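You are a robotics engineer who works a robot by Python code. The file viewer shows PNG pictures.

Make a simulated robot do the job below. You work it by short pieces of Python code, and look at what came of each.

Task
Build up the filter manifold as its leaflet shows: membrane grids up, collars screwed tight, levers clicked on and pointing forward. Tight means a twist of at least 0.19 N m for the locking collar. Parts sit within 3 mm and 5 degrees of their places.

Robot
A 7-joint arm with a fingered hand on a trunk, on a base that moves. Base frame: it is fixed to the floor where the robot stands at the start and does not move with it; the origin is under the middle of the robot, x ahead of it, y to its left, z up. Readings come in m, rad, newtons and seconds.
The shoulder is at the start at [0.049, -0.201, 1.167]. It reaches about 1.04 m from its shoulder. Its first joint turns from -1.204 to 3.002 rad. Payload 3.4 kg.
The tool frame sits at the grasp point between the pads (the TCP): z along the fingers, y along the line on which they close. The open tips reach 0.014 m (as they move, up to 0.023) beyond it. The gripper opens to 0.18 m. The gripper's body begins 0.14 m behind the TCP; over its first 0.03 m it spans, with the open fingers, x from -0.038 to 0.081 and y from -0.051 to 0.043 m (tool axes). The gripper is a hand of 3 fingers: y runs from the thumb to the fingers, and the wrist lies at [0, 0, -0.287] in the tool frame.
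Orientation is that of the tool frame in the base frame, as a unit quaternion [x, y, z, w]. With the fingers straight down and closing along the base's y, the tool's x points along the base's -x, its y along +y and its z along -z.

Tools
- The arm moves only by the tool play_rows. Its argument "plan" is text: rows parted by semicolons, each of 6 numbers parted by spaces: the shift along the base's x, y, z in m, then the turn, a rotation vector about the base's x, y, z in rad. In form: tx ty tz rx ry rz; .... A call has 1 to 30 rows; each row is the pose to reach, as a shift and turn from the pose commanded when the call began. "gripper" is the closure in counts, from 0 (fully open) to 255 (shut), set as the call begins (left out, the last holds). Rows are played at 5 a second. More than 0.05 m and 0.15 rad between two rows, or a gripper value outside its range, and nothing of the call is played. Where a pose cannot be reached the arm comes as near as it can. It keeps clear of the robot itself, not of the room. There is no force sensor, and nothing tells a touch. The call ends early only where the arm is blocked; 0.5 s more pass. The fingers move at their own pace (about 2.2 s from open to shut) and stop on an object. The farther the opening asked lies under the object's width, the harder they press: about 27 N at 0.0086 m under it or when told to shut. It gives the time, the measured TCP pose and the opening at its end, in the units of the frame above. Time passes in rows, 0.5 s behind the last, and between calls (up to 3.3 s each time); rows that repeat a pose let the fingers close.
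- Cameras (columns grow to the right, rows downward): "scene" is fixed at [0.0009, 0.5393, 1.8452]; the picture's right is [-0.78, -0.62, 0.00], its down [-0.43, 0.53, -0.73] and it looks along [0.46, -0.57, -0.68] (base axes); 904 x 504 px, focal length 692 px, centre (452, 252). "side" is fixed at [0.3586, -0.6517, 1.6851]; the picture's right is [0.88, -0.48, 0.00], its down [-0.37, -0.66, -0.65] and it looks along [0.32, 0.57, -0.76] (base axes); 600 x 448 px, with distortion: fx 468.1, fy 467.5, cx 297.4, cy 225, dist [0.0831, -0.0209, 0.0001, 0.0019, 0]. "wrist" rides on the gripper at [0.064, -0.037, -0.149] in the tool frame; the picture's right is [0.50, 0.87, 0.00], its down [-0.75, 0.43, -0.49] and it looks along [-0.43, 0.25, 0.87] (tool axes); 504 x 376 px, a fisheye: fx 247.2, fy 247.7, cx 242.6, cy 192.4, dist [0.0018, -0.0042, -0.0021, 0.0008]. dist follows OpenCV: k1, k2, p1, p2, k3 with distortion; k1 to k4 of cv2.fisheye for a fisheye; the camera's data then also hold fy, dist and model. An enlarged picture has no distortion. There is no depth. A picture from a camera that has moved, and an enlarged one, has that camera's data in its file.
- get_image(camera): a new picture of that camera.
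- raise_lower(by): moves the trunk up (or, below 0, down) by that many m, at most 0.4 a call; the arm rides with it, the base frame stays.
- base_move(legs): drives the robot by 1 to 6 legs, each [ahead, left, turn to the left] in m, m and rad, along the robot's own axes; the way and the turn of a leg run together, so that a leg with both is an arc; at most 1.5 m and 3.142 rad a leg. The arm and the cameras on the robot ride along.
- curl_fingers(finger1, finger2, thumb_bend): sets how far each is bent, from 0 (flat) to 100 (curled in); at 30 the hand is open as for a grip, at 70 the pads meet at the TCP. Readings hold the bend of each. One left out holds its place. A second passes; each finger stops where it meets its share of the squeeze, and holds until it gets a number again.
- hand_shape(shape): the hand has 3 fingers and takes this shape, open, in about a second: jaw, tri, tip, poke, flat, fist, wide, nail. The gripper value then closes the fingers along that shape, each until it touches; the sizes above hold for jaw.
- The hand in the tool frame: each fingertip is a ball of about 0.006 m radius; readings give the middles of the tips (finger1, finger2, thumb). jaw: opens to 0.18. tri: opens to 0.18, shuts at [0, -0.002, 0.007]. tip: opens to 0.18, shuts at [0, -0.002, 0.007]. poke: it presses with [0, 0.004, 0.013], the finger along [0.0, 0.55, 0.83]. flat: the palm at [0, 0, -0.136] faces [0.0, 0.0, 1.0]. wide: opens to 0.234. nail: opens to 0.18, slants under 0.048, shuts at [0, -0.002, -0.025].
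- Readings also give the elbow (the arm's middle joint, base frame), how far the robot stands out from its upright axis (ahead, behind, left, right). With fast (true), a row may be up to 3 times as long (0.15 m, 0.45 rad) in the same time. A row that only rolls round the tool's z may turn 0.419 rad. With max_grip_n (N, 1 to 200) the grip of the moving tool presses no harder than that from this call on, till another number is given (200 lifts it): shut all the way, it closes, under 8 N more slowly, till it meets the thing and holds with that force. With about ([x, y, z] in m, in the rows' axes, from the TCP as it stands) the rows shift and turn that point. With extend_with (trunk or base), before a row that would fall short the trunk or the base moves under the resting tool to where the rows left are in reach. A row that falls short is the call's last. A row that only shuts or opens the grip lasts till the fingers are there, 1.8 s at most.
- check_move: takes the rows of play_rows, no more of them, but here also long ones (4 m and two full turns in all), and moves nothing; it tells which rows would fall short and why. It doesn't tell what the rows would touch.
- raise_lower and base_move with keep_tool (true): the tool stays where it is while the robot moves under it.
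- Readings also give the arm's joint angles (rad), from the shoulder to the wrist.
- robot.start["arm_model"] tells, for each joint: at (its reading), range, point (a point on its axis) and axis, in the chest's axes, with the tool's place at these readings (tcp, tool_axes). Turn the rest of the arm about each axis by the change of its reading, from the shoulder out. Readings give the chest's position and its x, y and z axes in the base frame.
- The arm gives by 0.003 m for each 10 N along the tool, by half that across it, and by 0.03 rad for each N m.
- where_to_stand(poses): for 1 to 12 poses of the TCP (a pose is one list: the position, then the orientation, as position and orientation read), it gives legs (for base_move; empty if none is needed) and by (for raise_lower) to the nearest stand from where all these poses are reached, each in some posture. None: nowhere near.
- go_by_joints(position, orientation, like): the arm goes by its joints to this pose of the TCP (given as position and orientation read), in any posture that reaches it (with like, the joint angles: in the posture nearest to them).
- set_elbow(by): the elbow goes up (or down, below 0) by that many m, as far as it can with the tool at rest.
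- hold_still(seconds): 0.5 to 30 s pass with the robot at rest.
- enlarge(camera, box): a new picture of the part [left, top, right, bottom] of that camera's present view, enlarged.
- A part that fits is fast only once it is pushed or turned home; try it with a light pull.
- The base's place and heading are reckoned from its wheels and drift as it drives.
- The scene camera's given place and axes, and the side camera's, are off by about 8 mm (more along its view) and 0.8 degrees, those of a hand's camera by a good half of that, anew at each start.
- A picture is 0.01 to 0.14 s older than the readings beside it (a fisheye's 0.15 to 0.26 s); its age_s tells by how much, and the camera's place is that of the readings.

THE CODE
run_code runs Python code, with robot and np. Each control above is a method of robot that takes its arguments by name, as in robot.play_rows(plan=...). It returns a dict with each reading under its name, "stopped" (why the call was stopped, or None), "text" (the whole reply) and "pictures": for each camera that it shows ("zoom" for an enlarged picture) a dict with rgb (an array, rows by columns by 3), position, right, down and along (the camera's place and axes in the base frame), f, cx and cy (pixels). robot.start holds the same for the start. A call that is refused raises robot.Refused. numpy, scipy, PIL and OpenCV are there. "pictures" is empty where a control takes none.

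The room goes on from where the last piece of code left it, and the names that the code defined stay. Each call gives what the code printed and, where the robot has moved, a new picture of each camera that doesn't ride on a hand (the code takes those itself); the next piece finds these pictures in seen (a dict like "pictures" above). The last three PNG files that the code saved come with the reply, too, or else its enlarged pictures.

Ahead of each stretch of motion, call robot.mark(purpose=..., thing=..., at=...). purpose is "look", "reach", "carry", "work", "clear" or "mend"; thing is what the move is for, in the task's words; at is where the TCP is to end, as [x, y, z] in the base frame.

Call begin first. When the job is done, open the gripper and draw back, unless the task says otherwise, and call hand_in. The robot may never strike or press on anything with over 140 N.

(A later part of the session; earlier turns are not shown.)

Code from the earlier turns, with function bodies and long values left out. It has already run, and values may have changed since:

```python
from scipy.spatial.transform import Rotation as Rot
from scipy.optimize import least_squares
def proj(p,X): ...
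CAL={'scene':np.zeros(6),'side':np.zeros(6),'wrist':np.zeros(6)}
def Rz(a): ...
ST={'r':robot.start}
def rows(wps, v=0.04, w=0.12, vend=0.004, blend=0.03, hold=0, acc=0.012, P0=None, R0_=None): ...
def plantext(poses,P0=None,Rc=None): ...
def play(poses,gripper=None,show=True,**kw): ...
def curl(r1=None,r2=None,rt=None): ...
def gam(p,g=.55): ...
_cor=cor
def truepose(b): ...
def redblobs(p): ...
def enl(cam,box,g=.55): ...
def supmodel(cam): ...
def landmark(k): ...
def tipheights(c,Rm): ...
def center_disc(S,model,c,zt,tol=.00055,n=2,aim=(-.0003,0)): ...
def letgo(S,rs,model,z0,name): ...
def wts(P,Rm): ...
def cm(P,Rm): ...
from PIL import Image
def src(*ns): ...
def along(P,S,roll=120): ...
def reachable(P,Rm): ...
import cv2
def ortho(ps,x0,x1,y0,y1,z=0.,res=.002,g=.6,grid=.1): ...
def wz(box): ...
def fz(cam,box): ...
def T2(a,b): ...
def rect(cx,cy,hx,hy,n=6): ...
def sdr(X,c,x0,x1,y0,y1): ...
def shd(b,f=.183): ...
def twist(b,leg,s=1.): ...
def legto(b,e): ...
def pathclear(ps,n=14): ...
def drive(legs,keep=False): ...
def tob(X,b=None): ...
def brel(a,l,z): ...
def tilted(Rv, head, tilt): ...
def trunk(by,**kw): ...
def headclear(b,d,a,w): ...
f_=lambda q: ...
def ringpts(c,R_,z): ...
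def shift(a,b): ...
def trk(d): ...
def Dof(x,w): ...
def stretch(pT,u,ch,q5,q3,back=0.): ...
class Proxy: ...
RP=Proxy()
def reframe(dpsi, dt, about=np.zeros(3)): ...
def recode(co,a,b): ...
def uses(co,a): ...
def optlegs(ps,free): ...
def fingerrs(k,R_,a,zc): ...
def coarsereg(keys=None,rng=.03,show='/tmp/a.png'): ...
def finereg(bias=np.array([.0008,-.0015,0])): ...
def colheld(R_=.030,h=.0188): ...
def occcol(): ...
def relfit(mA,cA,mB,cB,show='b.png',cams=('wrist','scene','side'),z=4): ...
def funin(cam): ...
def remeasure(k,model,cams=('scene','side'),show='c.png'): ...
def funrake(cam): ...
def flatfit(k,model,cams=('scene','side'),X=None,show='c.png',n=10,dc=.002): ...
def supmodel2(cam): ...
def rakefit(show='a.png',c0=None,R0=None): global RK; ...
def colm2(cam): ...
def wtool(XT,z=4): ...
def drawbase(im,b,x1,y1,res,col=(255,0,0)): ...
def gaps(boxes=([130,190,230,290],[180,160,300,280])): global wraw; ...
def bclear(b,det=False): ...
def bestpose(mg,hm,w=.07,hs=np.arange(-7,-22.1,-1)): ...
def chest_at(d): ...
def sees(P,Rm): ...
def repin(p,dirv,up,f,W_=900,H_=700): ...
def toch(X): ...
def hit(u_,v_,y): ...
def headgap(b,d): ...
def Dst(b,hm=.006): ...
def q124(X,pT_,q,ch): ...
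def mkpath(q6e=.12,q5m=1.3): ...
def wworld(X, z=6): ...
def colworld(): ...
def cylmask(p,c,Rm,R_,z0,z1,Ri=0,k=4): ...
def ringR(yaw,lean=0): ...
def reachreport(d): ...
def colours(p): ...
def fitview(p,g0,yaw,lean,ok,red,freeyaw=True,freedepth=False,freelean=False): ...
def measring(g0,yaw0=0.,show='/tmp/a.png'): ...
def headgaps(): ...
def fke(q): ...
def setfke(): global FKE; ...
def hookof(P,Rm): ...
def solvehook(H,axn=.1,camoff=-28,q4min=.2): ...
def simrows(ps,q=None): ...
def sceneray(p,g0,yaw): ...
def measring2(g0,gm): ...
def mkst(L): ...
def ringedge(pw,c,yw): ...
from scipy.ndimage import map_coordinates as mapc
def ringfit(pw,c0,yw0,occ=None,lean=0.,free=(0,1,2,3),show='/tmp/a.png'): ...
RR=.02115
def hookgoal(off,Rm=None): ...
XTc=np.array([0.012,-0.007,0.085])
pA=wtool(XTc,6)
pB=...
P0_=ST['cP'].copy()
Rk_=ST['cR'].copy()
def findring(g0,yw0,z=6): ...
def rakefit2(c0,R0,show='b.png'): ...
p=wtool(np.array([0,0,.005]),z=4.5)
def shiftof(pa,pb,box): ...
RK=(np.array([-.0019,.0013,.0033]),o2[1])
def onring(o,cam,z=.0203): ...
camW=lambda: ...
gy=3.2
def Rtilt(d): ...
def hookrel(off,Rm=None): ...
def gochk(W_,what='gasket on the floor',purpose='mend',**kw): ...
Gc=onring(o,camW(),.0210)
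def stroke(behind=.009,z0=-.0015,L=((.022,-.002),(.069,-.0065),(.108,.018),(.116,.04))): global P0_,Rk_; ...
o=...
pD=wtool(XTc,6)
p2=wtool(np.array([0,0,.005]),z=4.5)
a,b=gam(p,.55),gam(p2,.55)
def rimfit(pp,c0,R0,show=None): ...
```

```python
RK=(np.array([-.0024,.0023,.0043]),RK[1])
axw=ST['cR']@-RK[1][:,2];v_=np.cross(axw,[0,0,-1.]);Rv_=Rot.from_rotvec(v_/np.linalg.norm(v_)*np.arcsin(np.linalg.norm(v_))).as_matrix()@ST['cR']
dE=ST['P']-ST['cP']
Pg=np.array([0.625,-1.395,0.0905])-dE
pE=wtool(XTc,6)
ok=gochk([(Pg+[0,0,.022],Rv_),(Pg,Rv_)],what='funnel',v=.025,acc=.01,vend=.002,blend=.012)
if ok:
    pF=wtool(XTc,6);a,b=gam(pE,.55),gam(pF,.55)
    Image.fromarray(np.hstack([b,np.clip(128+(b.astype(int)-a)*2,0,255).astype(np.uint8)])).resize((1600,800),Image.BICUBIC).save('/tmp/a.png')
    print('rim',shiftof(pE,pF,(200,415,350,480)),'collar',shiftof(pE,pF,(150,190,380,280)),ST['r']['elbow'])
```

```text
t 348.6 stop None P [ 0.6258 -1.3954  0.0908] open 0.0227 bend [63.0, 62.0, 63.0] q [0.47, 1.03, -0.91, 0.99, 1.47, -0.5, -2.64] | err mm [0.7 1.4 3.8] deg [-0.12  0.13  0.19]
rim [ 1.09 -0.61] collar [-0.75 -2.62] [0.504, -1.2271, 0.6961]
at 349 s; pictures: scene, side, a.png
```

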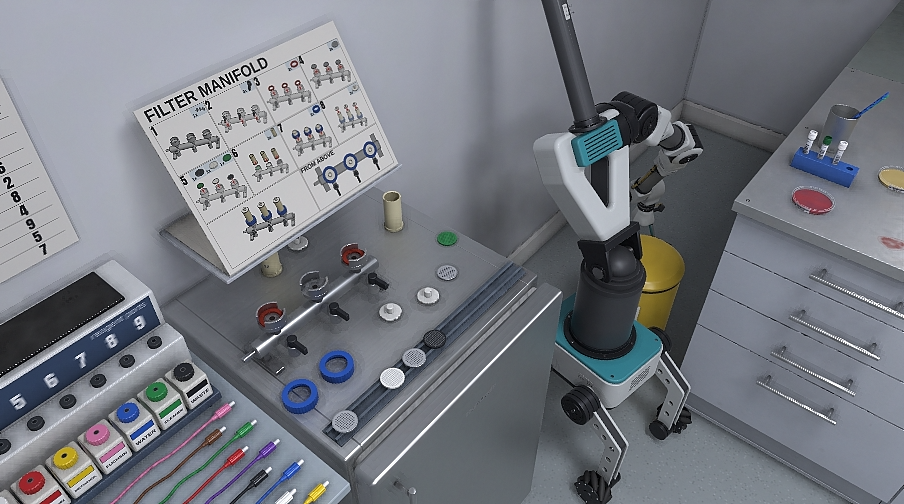

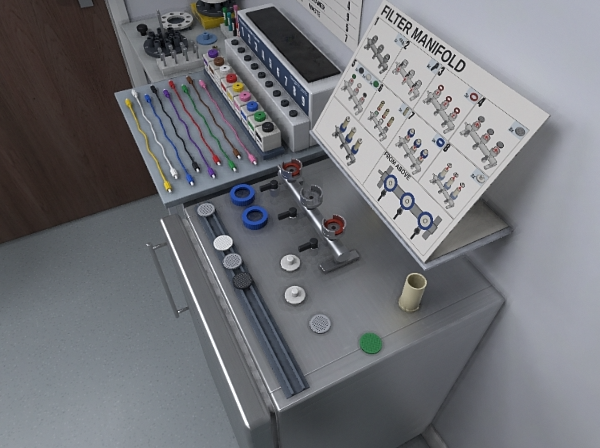

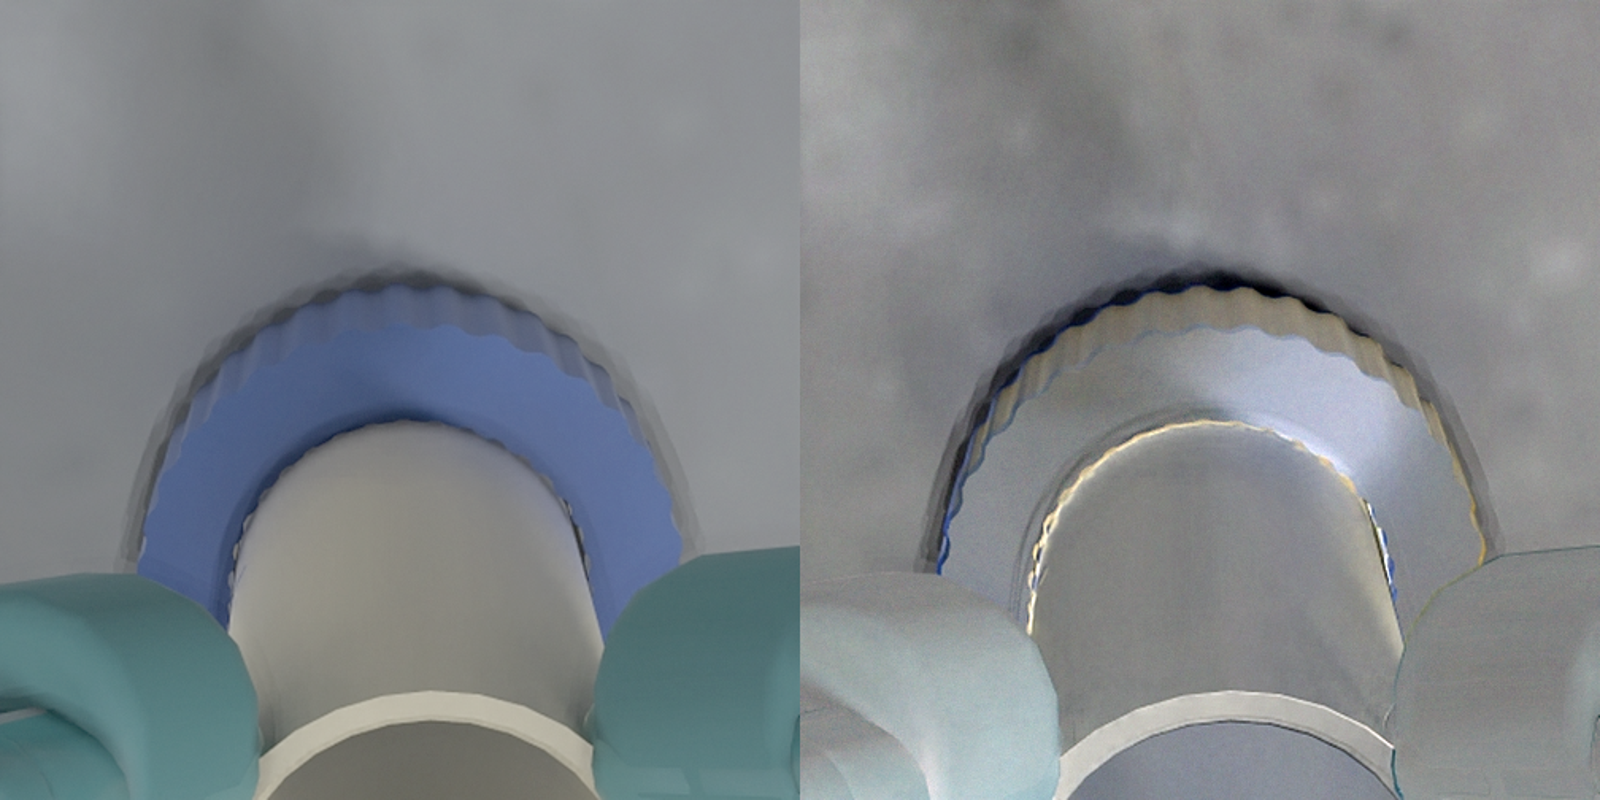

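```python
ok=gochk([(ST['cP']+[0,0,-.0035],ST['cR'])],what='funnel',v=.003,acc=.003,vend=.002)
pG=wtool(XTc,6);a,b=gam(pF,.55),gam(pG,.55)
Image.fromarray(np.hstack([b,np.clip(128+(b.astype(int)-a)*2,0,255).astype(np.uint8)])).resize((1600,800),Image.BICUBIC).save('/tmp/a.png')
print('rim',shiftof(pF,pG,(200,415,350,480)),'collar',shiftof(pF,pG,(150,190,380,280)),'outer',shiftof(pF,pG,(150,165,380,225)))
```

```text
t 350.1 stop None P [ 0.6252 -1.3938  0.0882] open 0.0227 bend [63.0, 62.0, 63.0] q [0.48, 1.02, -0.91, 0.98, 1.47, -0.5, -2.65] | err mm [0.1 3.  4.7] deg [-0.12  0.13  0.19]
rim [-0.18  0.3 ] collar [3.63 7.68] outer [2.4  5.94]
at 350 s; pictures: scene, side, a.png
```

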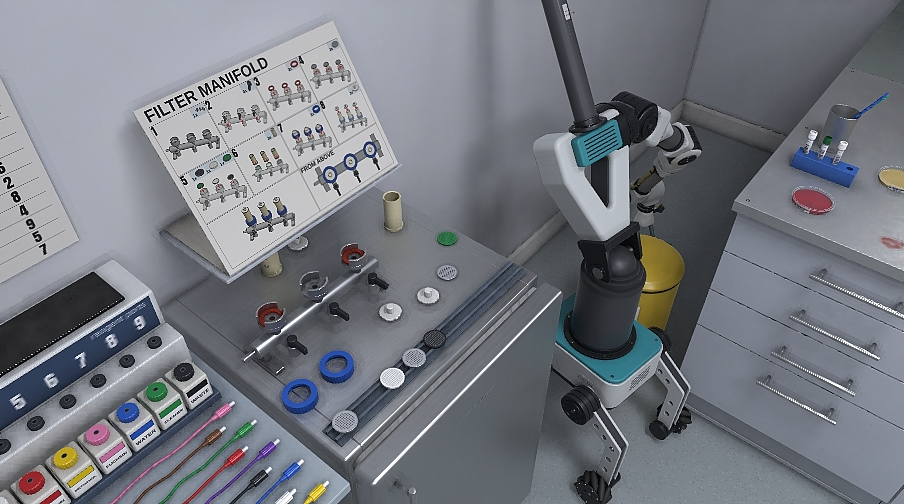

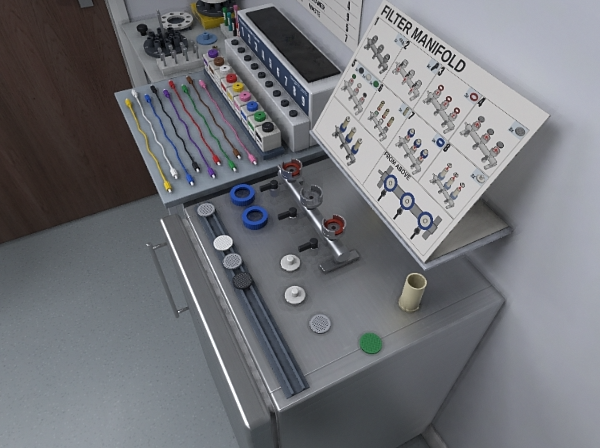

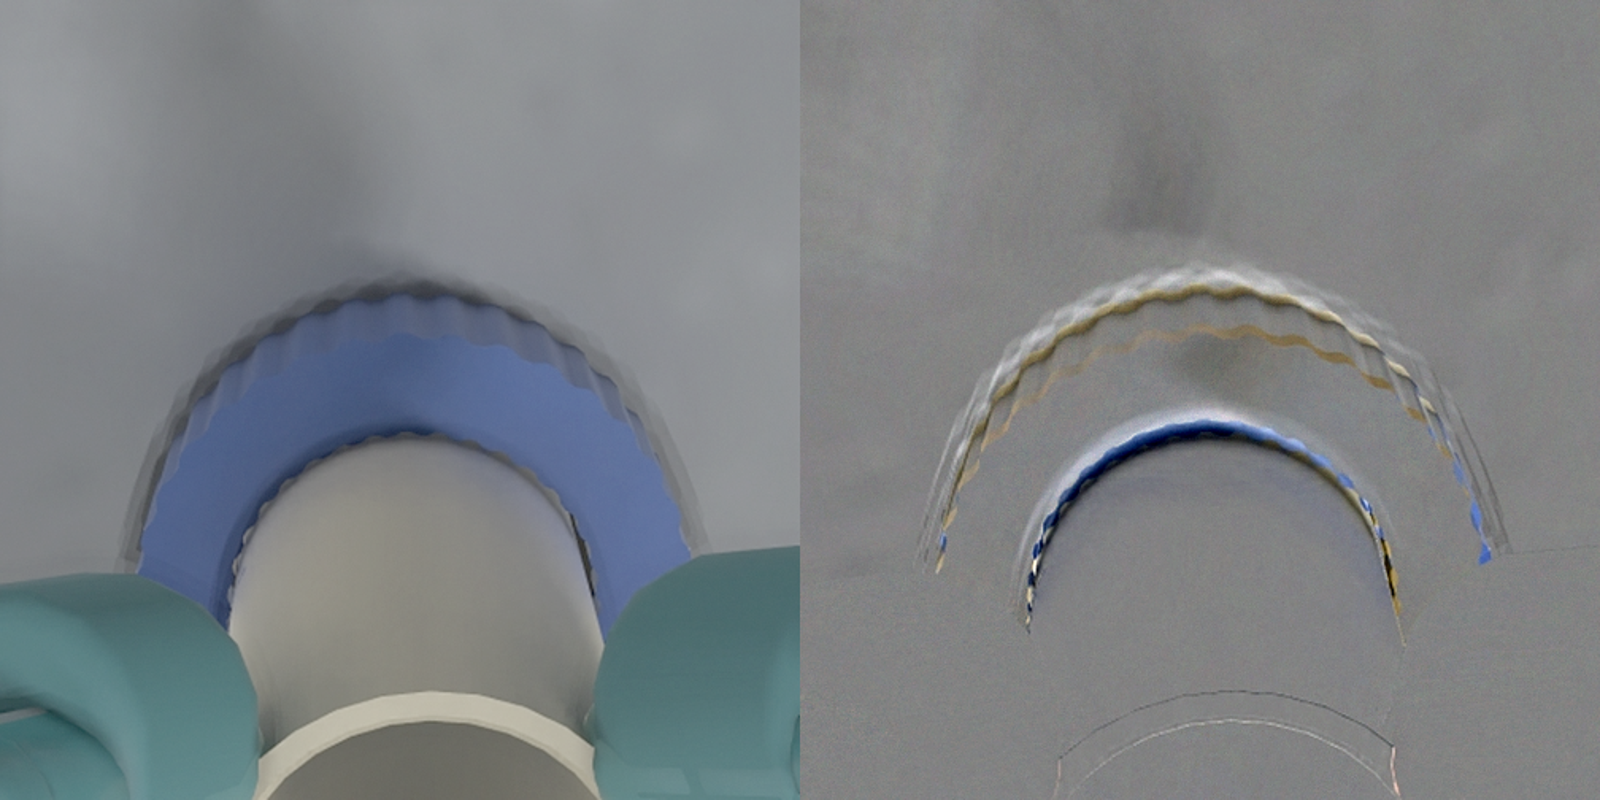

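```python
ok=gochk([(ST['cP']+[0,0,-.0018],ST['cR'])],what='funnel',v=.003,acc=.003,vend=.002)
RP.mark(purpose='mend',thing='funnel',at=[float(x) for x in ST['cP']])
curl(.029,.029,.029)
p3=wtool(np.array([0,0,.005]),z=4.5)
o3=rimfit(p3,RK[0]+[0,0,.0005],RK[1],show='/tmp/a.png');print(o3,ST['r']['fingertips'])
```

```text
t 350.7 stop None P [ 0.6252 -1.3938  0.0873] open 0.0227 bend [63.0, 62.0, 63.0] q [0.48, 1.01, -0.9, 0.97, 1.47, -0.5, -2.66] | err mm [0.1 3.  5.6] deg [-0.15  0.24  0.19]
t 351.7 stop None P [ 0.6267 -1.3928  0.0866] open 0.0358 bend [60.0, 60.0, 60.0] q [0.48, 1.01, -0.9, 0.96, 1.47, -0.5, -2.66] | err mm [1.6 4.  4.9] deg [-0.12  0.13  0.19]
{'finger1': 60.0, 'finger2': 60.0, 'thumb_bend': 60.0} (array([0.0313, 0.0285, 0.0288]), array([0.0067, 0.0069, 0.007 ]))
(array([-1.3 ,  0.86,  2.35]), 175, np.float64(0.2)) [[0.0275, 0.0149, 0.0067], [-0.0248, 0.014, 0.0069], [-0.0001, -0.0288, 0.007]]
at 352 s; pictures: scene, side, a.png
```

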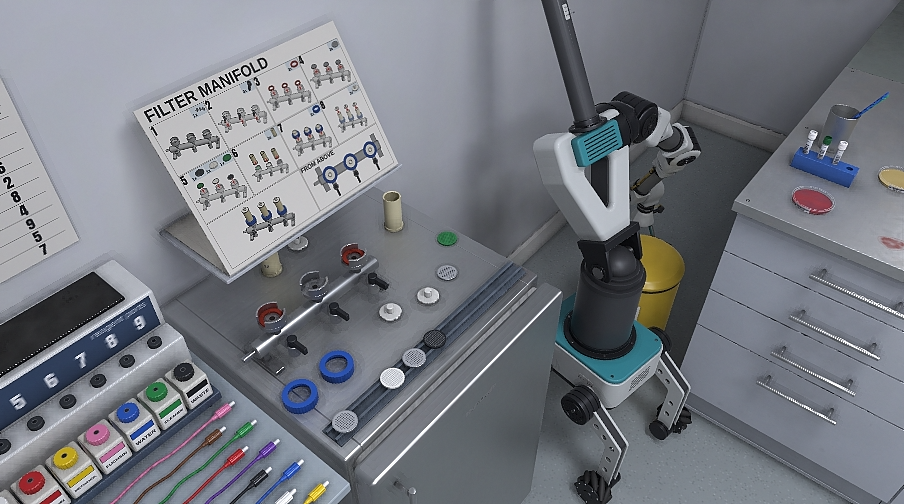

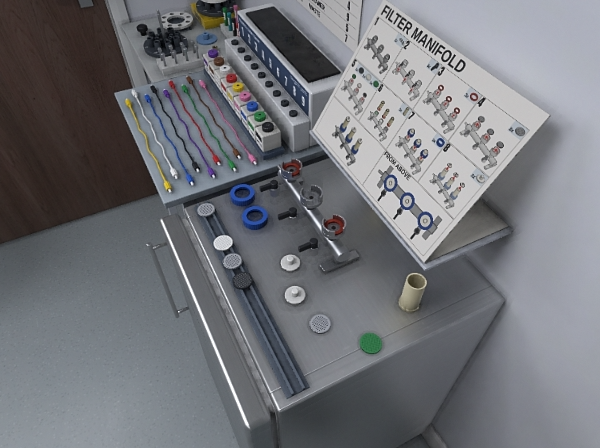

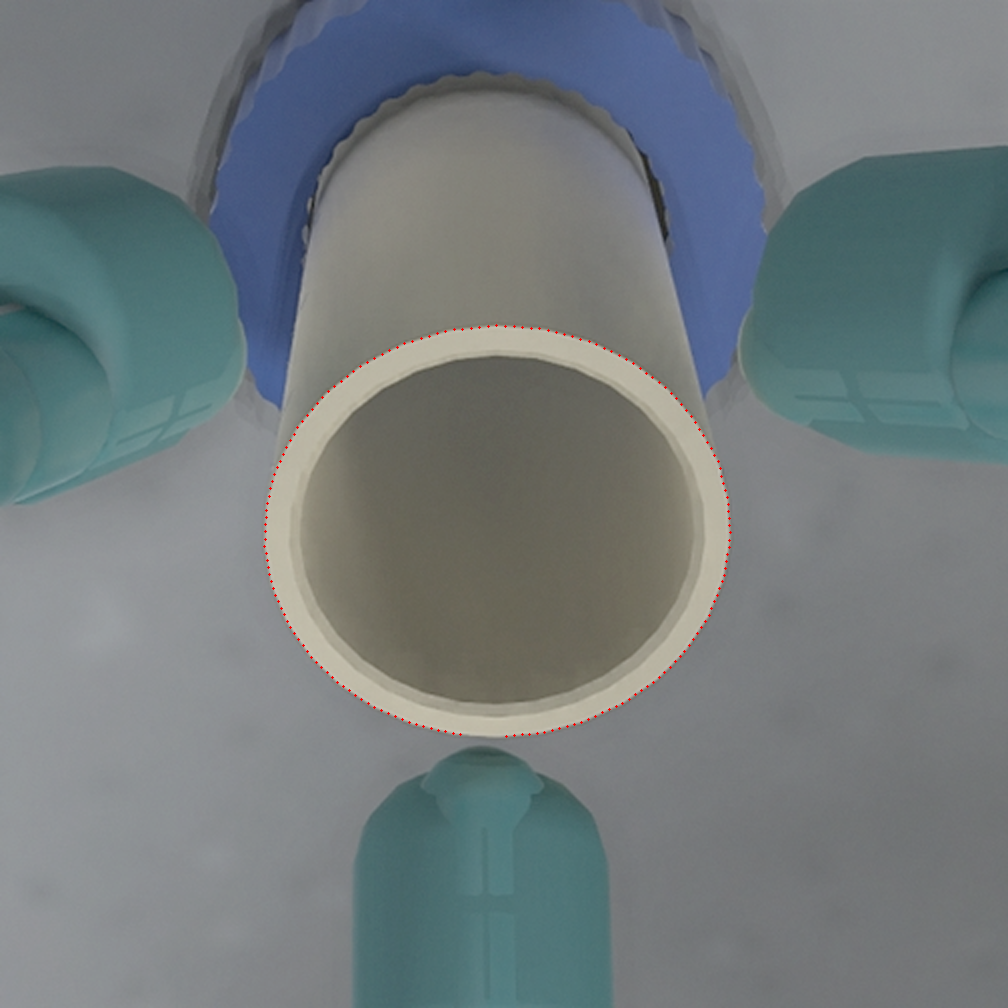

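```python
d_=ST['R']@np.array([-.0013,.00086,0]);d_[2]=-.005
ok=gochk([(ST['cP']+d_,ST['cR'])],what='funnel',v=.004,acc=.003,vend=.002)
curl(.0215,.0215,.0215)
p4=wtool(np.array([0,0,.005]),z=4.5)
o4=rimfit(p4,np.array([0,0,-.0027]),RK[1],show='/tmp/a.png');print(o4,ST['r']['fingertips'])
```

```text
t 352.9 stop None P [ 0.627  -1.3929  0.0802] open 0.0356 bend [60.0, 60.0, 60.0] q [0.49, 0.99, -0.9, 0.93, 1.48, -0.5, -2.68] | err mm [1.3 2.4 3.5] deg [-0.12  0.13  0.19]
t 354.2 stop None P [ 0.6267 -1.3928  0.0811] open 0.0245 bend [62.0, 62.0, 63.0] q [0.49, 0.99, -0.9, 0.94, 1.48, -0.5, -2.68] | err mm [1.  2.5 4.4] deg [-0.12  0.13  0.19]
{'finger1': 63.4, 'finger2': 63.4, 'thumb_bend': 63.4} (array([0.0242, 0.0231, 0.0214]), array([0.0073, 0.0085, 0.0086]))
(array([-0.94,  0.93, -1.99]), 123, np.float64(0.22)) [[0.021, 0.012, 0.0073], [-0.0199, 0.0118, 0.0085], [-0.0003, -0.0214, 0.0086]]
at 354 s; pictures: scene, side, a.png
```

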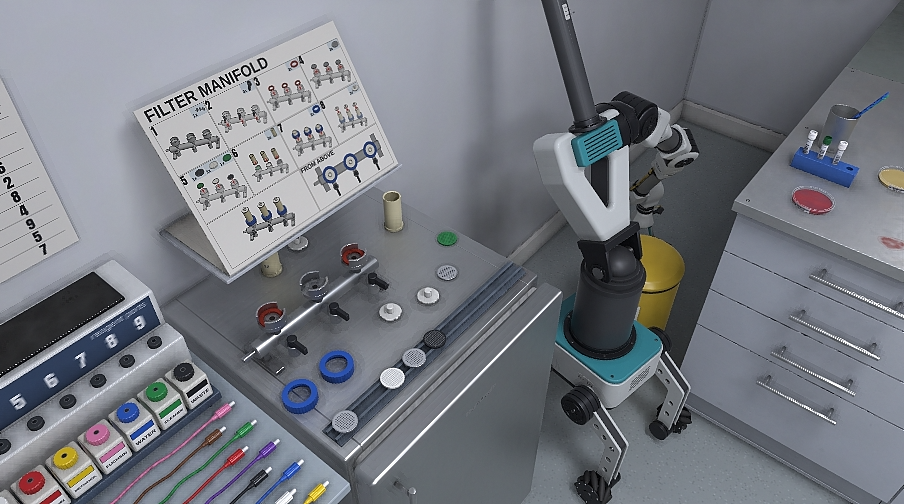

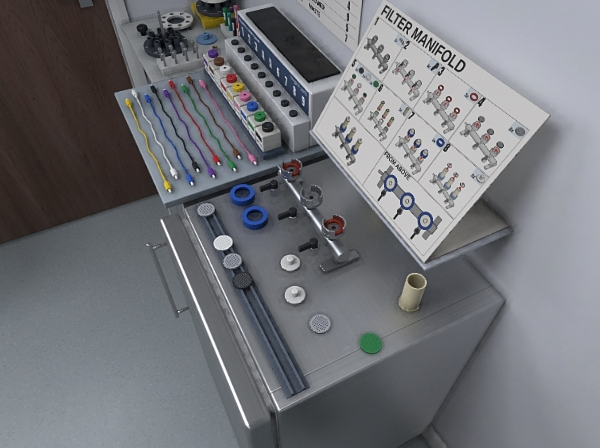

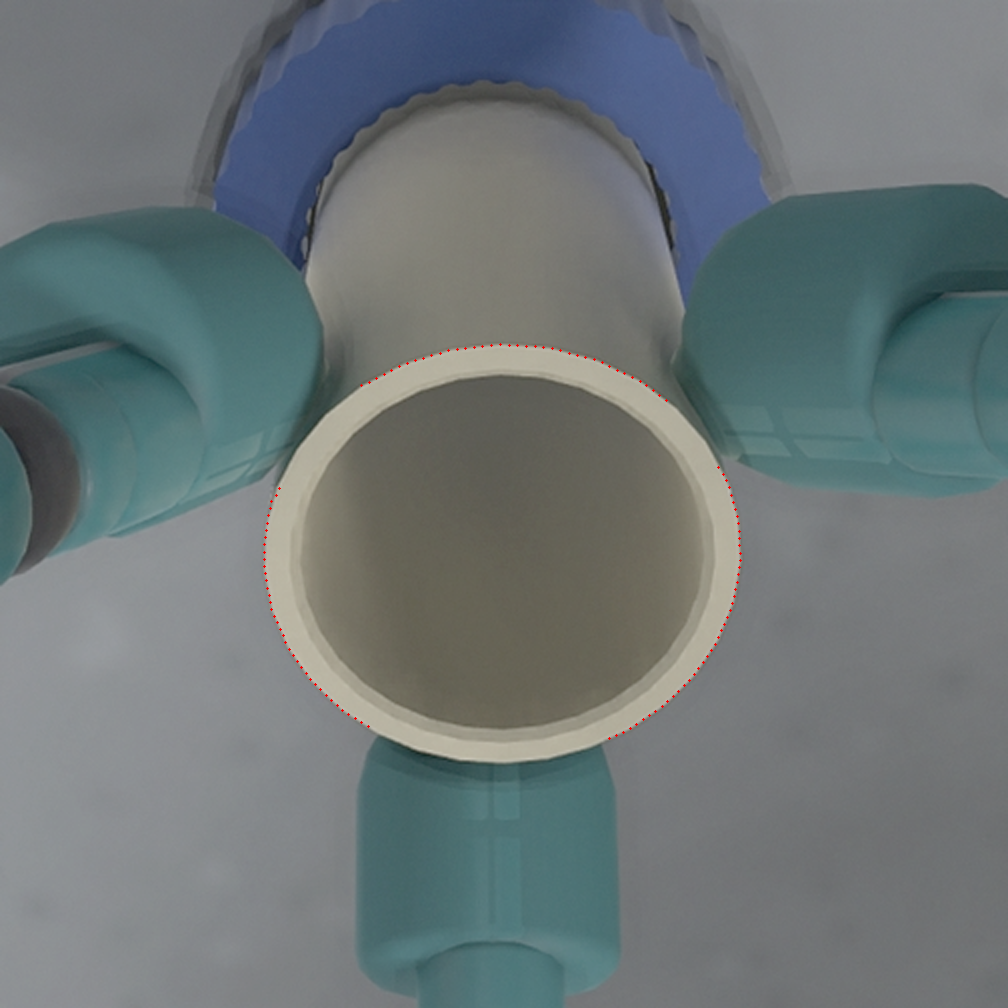

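```python
Gc=np.array([0.6311,-1.5495,0.0204]);gy=5.0;yv=Rz(gy)@np.array([0,1.,0])
RK=(np.array([-.0007,.0007,-.0024]),ST['cR'].T@Rz(np.degrees(np.arctan2(*(ST['cR']@RK[1])[[1,0],0]))))
print(RK[1].round(3))
Rvv=ST['cR'].copy()
def Rtilt(d): return Rot.from_rotvec(Rz(gy)@np.array([1,0,0.])*np.radians(-d)).as_matrix()@Rvv
Rm=Rtilt(19);print(hookof(np.zeros(3),Rm))
Pt=hookrel((.036,.012),Rm);print(Pt)
ok=gochk([(ST['cP']+[0,-.002,.03],Rtilt(2)),(Pt+[0,.03,.008],Rtilt(14)),(Pt,Rm)],v=.025,acc=.01,blend=.015)
if ok:
    o5=rakefit2(*RK);RK=o5[:2]
    p5=wtool(np.array([0,0,.005]),z=4.5);o4=rimfit(p5,*RK);print(o4)
    o=findring(Gc,gy,6);print(onring(o,camW()),'hook-top',((hookof(ST['P'],ST['R'])[0]-onring(o,camW())-[0,0,RR])*1000).round(1))
```

```text
[[ 1.     0.014 -0.013]
 [ 0.014 -1.    -0.009]
 [-0.013  0.009 -1.   ]]
(array([ 0.0047, -0.0512, -0.0734]), array([ 0.0284, -0.3243, -0.9455]), array([ 0.0824, -0.9419,  0.3256]))
[ 0.6226 -1.4648  0.1225]
t 356.0 stop None P [ 0.6225 -1.4611  0.1267] open 0.0242 bend [62.0, 62.0, 63.0] q [0.23, 1.05, -0.75, 1.11, 0.5, -0.39, -1.77] | err mm [-0.1  3.7  4.2] deg [-0.24 -0.26  0.04]
t 356.0 top [-1.3  1.4 -0.7] axis [ 1.  -0.2] tips below rim [9.3 8.9 9.4] (125, 0.9)
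(array([-1.08,  1.27, -1.28]), 123, np.float64(0.33))
ring [ 0.6314 -1.5482  0.0205] yaw 5.1 lean -0.9 n 118 rms 0.22
[ 0.6314 -1.5482  0.0203] hook-top [-2.8 35.  11. ]
at 356 s; pictures: scene, side, b.png, a.png
```

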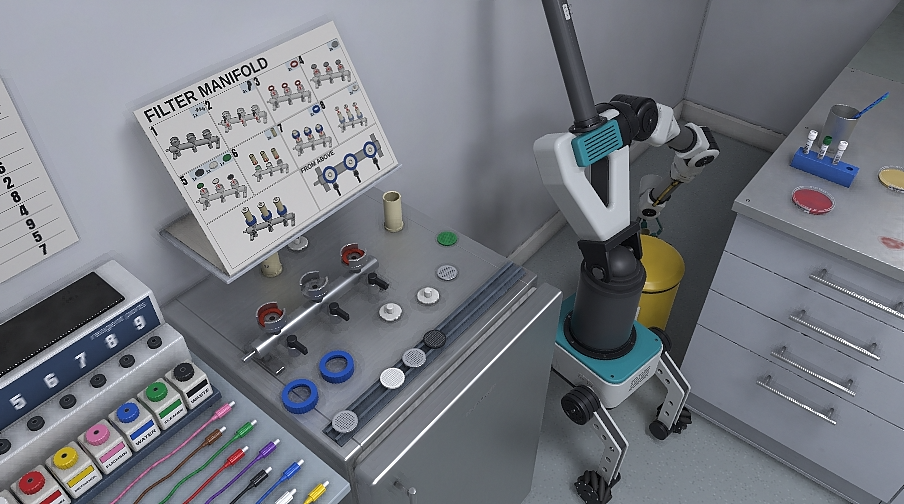

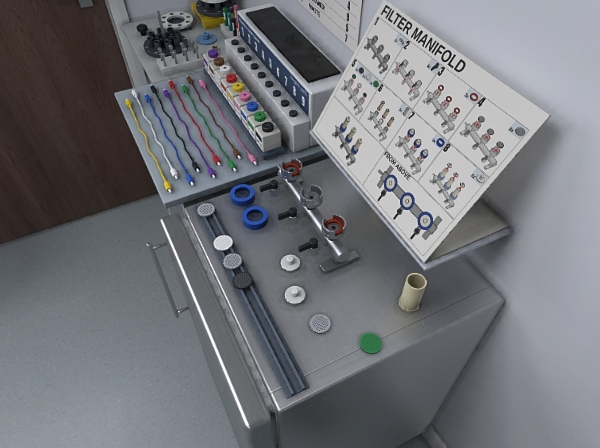

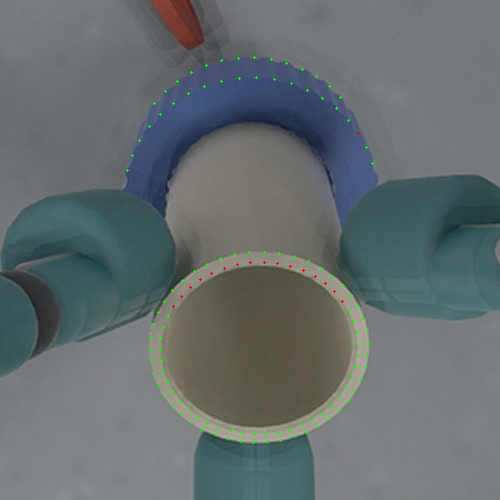

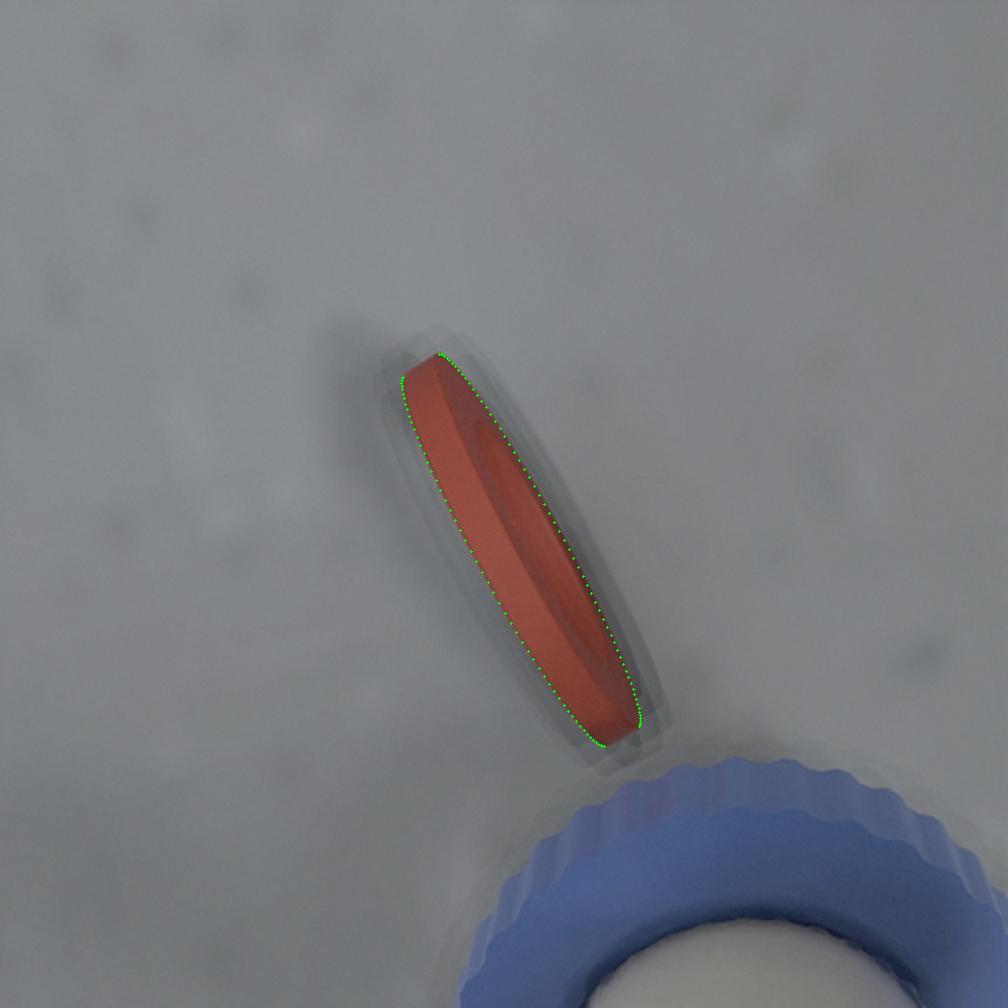

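```python
RK=(np.array([-.0011,.0013,-.0013]),RK[1]);Gc=onring(o,camW(),.0213)
def restlip(behind=.005,z0=-.0022):
    global pA,pB
    pA=wtool(XTc,6)
    ok=gochk([(hookrel((-behind,.007)),ST['cR']),(hookrel((-behind,z0)),ST['cR'])],v=.014,acc=.007,vend=.002,blend=.004)
    pB=wtool(XTc,6);a,b=gam(pA,.55),gam(pB,.55)
    Image.fromarray(np.hstack([b,np.clip(128+(b.astype(int)-a)*2,0,255).astype(np.uint8)])).resize((1400,700),Image.BICUBIC).save('/tmp/a.png')
    print('hook-top',((hookof(ST['P'],ST['R'])[0]-Gc-[0,0,RR])*1000).round(1),'rim',shiftof(pA,pB,(200,415,350,490)),'outer edge',shiftof(pA,pB,(270,165,380,212)))
restlip()
```

```text
t 357.9 stop None P [ 0.6276 -1.5029  0.1137] open 0.0242 bend [62.0, 62.0, 63.0] q [0.44, 1.0, -0.94, 0.88, 0.8, -0.31, -2.05] | err mm [1.7 1.6 4. ] deg [-0.26  0.22  0.07]
hook-top [ 1.1 -7.1 -2.5] rim [0.49 0.1 ] outer edge [ 0.06 -0.13]
at 358 s; pictures: scene, side, a.png
```

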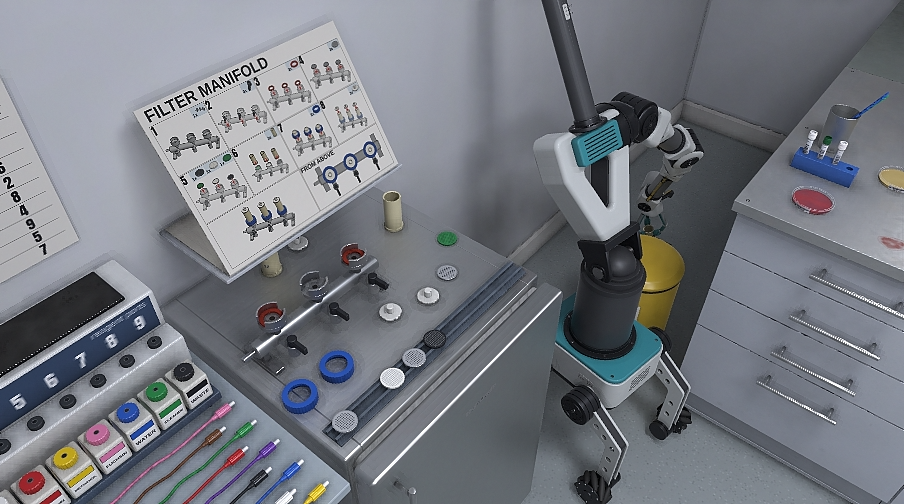

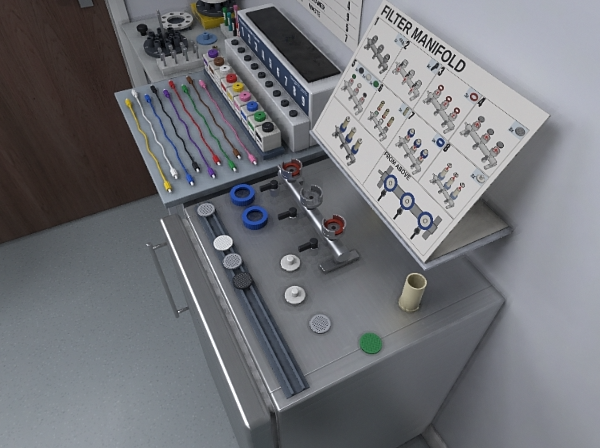

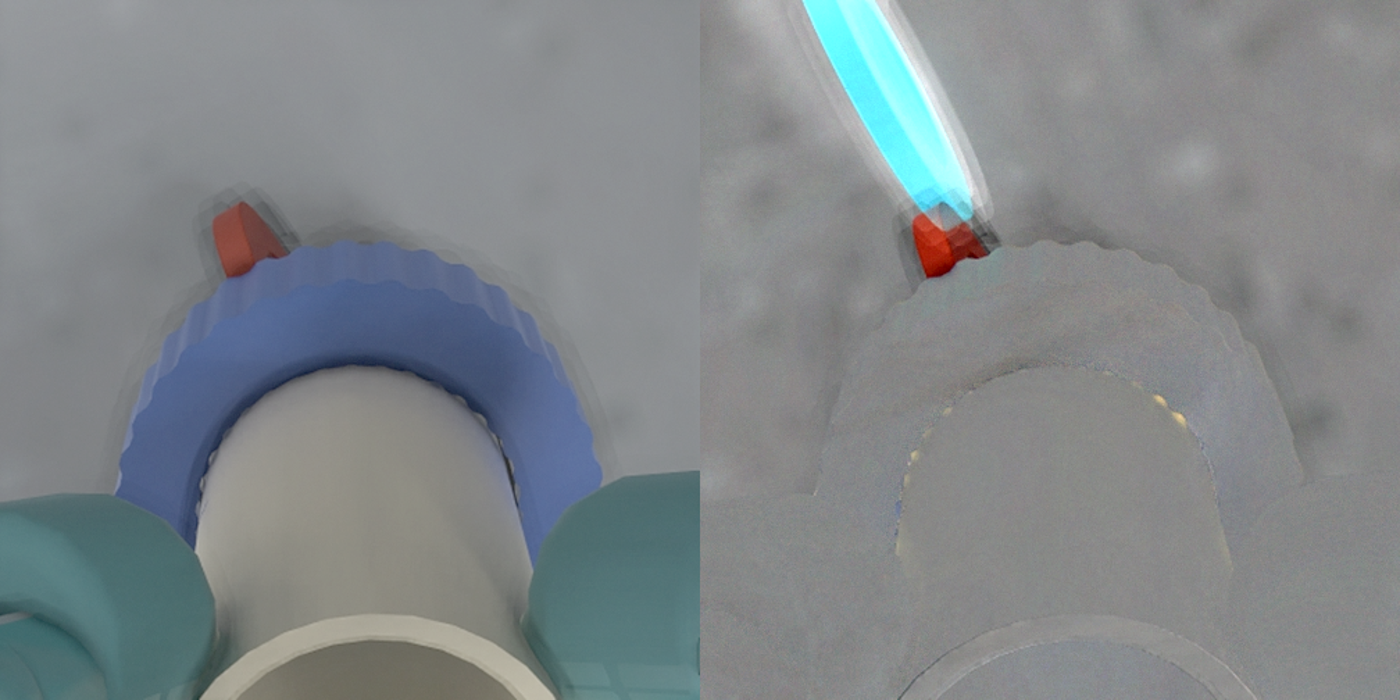

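```python
def partring():
    cw,Rw=colworld();pw=wworld(Gc,6);red,blue,teal=colours(pw)
    occ=cv2.dilate(((blue>.3)|teal).astype(np.uint8),np.ones((3,3),np.uint8))>0
    c,yw,_=fitview(pw,Gc,gy,0,~occ,red,freeyaw=False);X=pw['position']+(c-pw['position'])*(Gc[2]-pw['position'][2])/(c[2]-pw['position'][2])
    print('ring',X.round(4),'hook-top',((hookof(ST['P'],ST['R'])[0]-X-[0,0,RR])*1000).round(1));return X
partring()
ok=gochk([(ST['cP']+yv*.002+[0,0,-.0018],ST['cR'])],v=.003,acc=.003,vend=.002)
pB=wtool(XTc,6);a,b=gam(pA,.55),gam(pB,.55)
Image.fromarray(np.hstack([b,np.clip(128+(b.astype(int)-a)*2,0,255).astype(np.uint8)])).resize((1400,700),Image.BICUBIC).save('/tmp/a.png')
print('rim',shiftof(pA,pB,(200,415,350,490)),'outer edge',shiftof(pA,pB,(270,165,380,212)));partring()
```

```text
ring [ 0.6318 -1.5537  0.0213] hook-top [ 0.6 -1.4 -2.5]
t 358.6 stop None P [ 0.627  -1.5012  0.1114] open 0.0246 bend [62.0, 62.0, 63.0] q [0.44, 1.0, -0.93, 0.88, 0.79, -0.31, -2.04] | err mm [1.3 1.3 3.5] deg [-0.29  0.35  0.15]
rim [1.21 1.02] outer edge [-3.02 -4.24]
ring [ 0.6313 -1.5526  0.0213] hook-top [ 0.2 -0.9 -4.7]
at 359 s; pictures: scene, side, a.png
```

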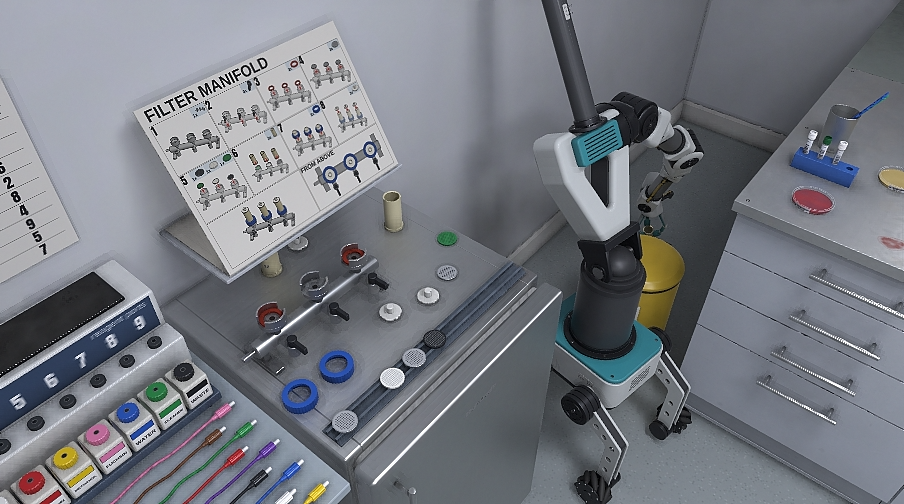

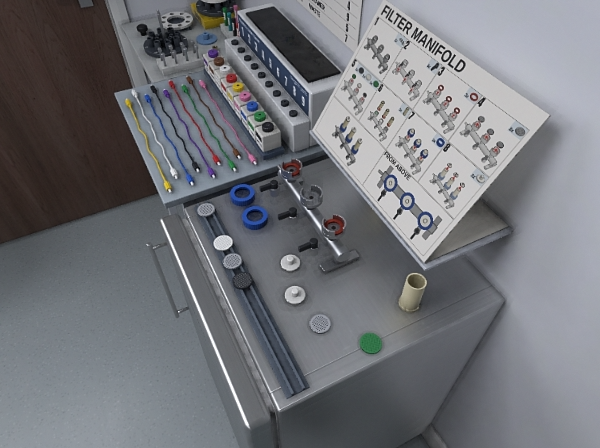

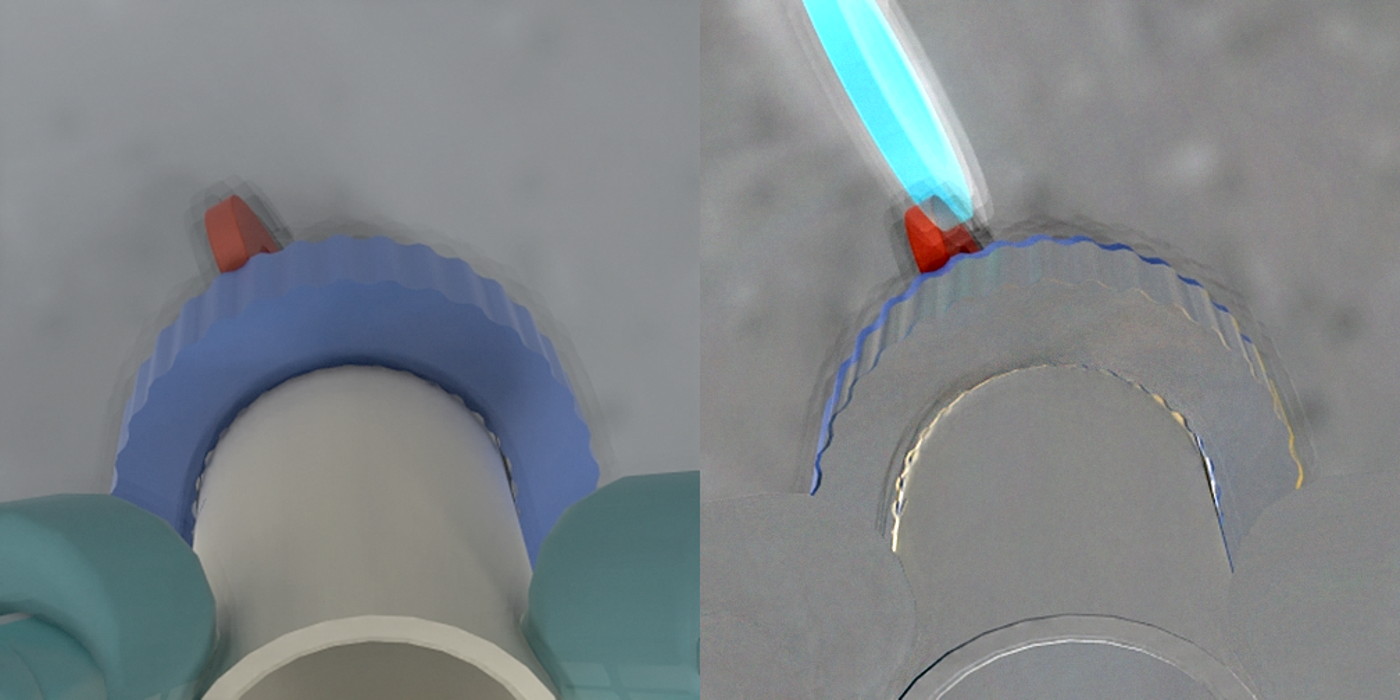

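```python
def flick(L=((0.10,-0.005),(0.118,0.04),(0.118,0.04))):
    global P0_,Rk_,o
    P0_=ST['cP'].copy();Rk_=ST['cR'].copy();st=mkst(L)
    r=RP.check_move(plan=plantext(st))
    if not r['text'].startswith('every row'): print(r['text']);return
    RP.mark(purpose='mend',thing='gasket on the floor',at=[float(x) for x in st[-1][0]]);play(st,fast=True)
    w=RP.get_image(camera='wrist')['pictures']['wrist'];Image.fromarray(gam(w,.6)).save('/tmp/b.png');print(ST['r']['elbow'])
    print('rim',rimfit(wtool(np.array([0,0,.005]),z=4.5),*RK))
    o=findring(Gc+yv*.04,gy,3)
flick()
```

```text
t 360.4 stop None P [ 0.6158 -1.3853  0.1516] open 0.0246 bend [62.0, 62.0, 63.0] q [-0.03, 1.09, -0.58, 1.43, 0.22, -0.56, -1.49] | err mm [ 0.4 -0.3  3.7] deg [-0.3   0.33  0.05]
[0.4157, -1.2272, 0.7378]
rim (array([-1.  ,  1.49, -1.18]), 120, np.float64(0.28))
ring [ 0.6274 -1.5201  0.0174] yaw 5.4 lean -0.6 n 118 rms 0.18
at 360 s; pictures: scene, side, b.png, a.png
```

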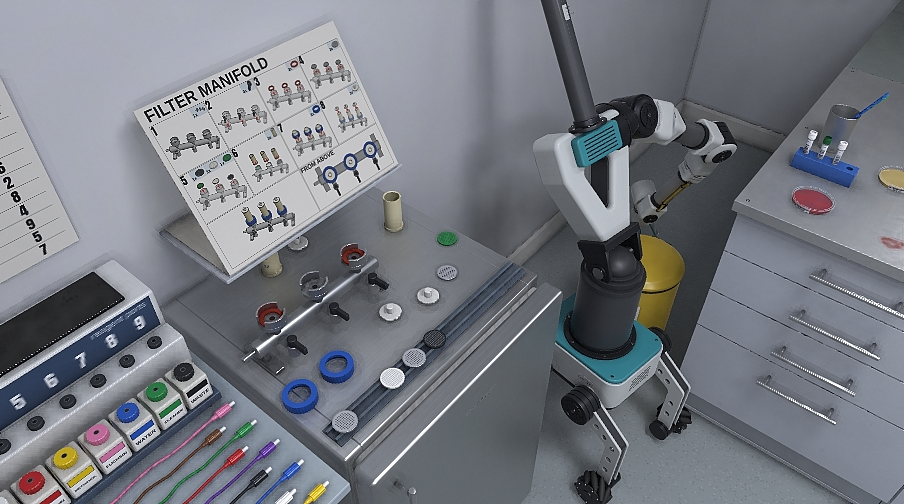

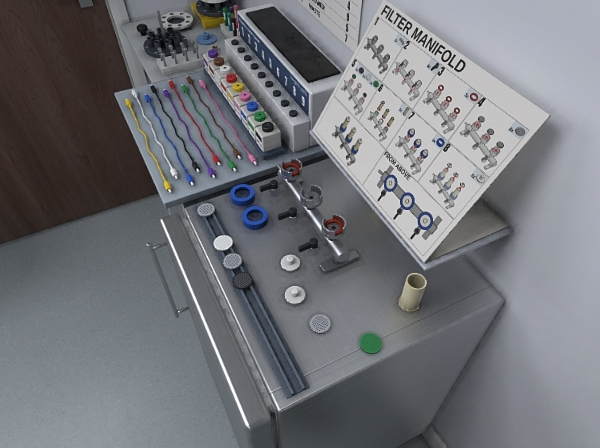

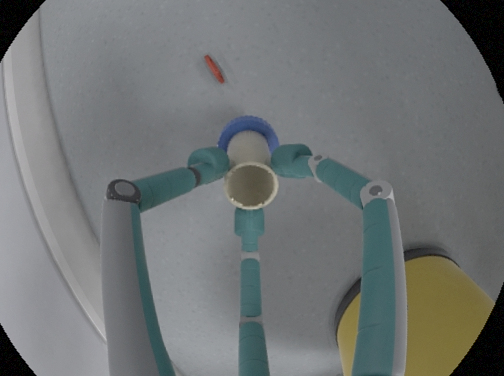

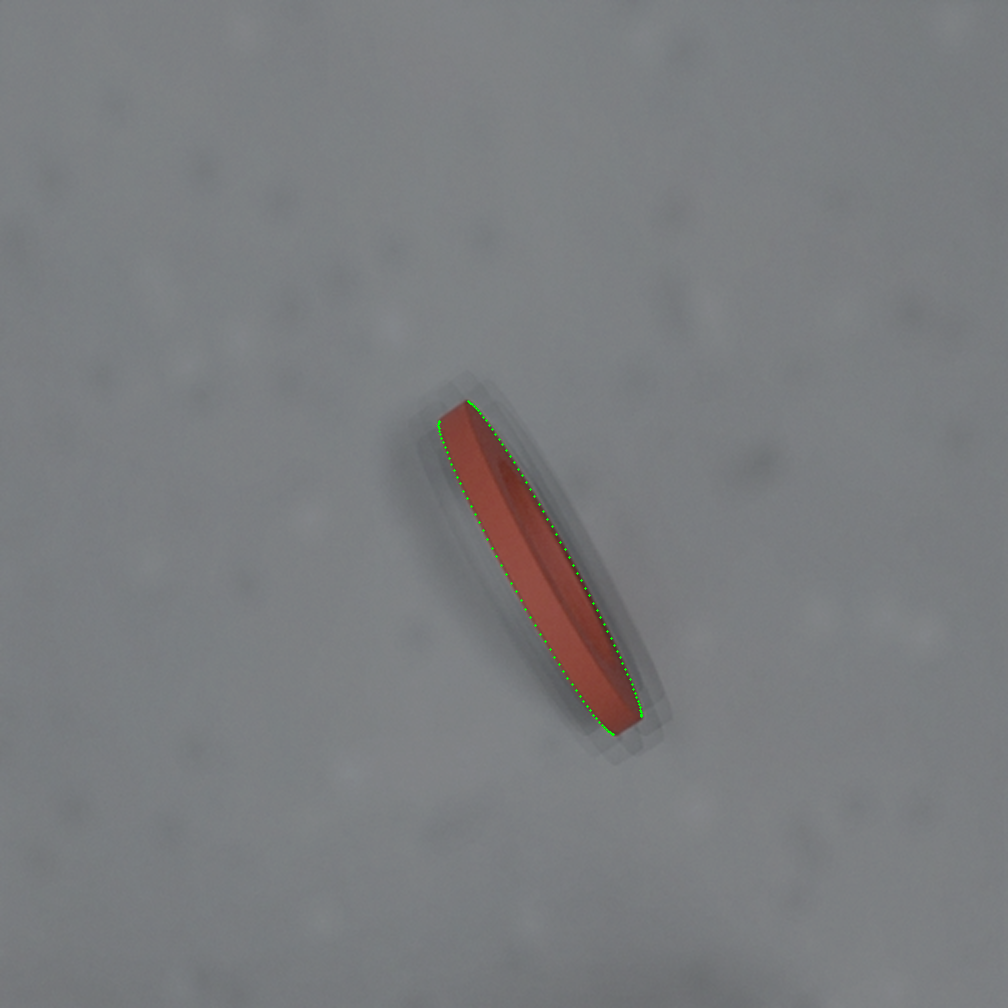

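```python
zrest=P0_[2];print(P0_)
Gc=onring(o,camW(),.0200);gy=5.3;yv=Rz(gy)@np.array([0,1.,0])
ok=gochk([(hookrel((.037,.011)),ST['cR'])],v=.02,acc=.01)
def prep():
    global o,Gc
    o=findring(Gc,gy,6);Gc=onring(o,camW(),.02115+(ST['P']-ST['cP'])[2]-.0050)
    print(Gc.round(4),'hook-top',((hookof(ST['P'],ST['R'])[0]-Gc-[0,0,RR])*1000).round(1))
def restlip2(behind=.003,dz=0.):
    global pA,pB
    pA=wtool(XTc,6);P_=hookrel((-behind,0));P_[2]=zrest+dz
    ok=gochk([(P_+[0,0,.011],ST['cR']),(P_,ST['cR'])],v=.014,acc=.007,vend=.002,blend=.004)
    pB=wtool(XTc,6);a,b=gam(pA,.55),gam(pB,.55)
    Image.fromarray(np.hstack([b,np.clip(128+(b.astype(int)-a)*2,0,255).astype(np.uint8)])).resize((1200,600),Image.BICUBIC).save('/tmp/a.png')
    print('rim',shiftof(pA,pB,(200,415,350,490)),'outer edge',shiftof(pA,pB,(270,165,380,212)));partring()
if ok:
    prep();restlip2(.003,.0003)
```

```text
[ 0.6257 -1.5025  0.1079]
t 361.7 stop None P [ 0.6191 -1.428   0.124 ] open 0.0245 bend [62.0, 62.0, 63.0] q [0.14, 1.04, -0.68, 1.21, 0.36, -0.45, -1.64] | err mm [0.4 1.6 1.9] deg [-0.29  0.35  0.15]
ring [ 0.6275 -1.5206  0.0176] yaw 5.4 lean -0.6 n 118 rms 0.20
[ 0.6274 -1.5205  0.018 ] hook-top [-3.8 40.2 11.1]
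t 363.9 stop None P [ 0.6217 -1.4697  0.111 ] open 0.0241 bend [62.0, 62.0, 63.0] q [0.31, 1.01, -0.82, 1.01, 0.56, -0.36, -1.83] | err mm [-1.   3.1  2.8] deg [-0.26  0.22  0.07]
rim [2.48 3.35] outer edge [-5.26 -9.85]
ring [ 0.6262 -1.5223  0.018 ] hook-top [ 0.3  0.4 -1.9]
at 364 s; pictures: scene, side, a.png
```

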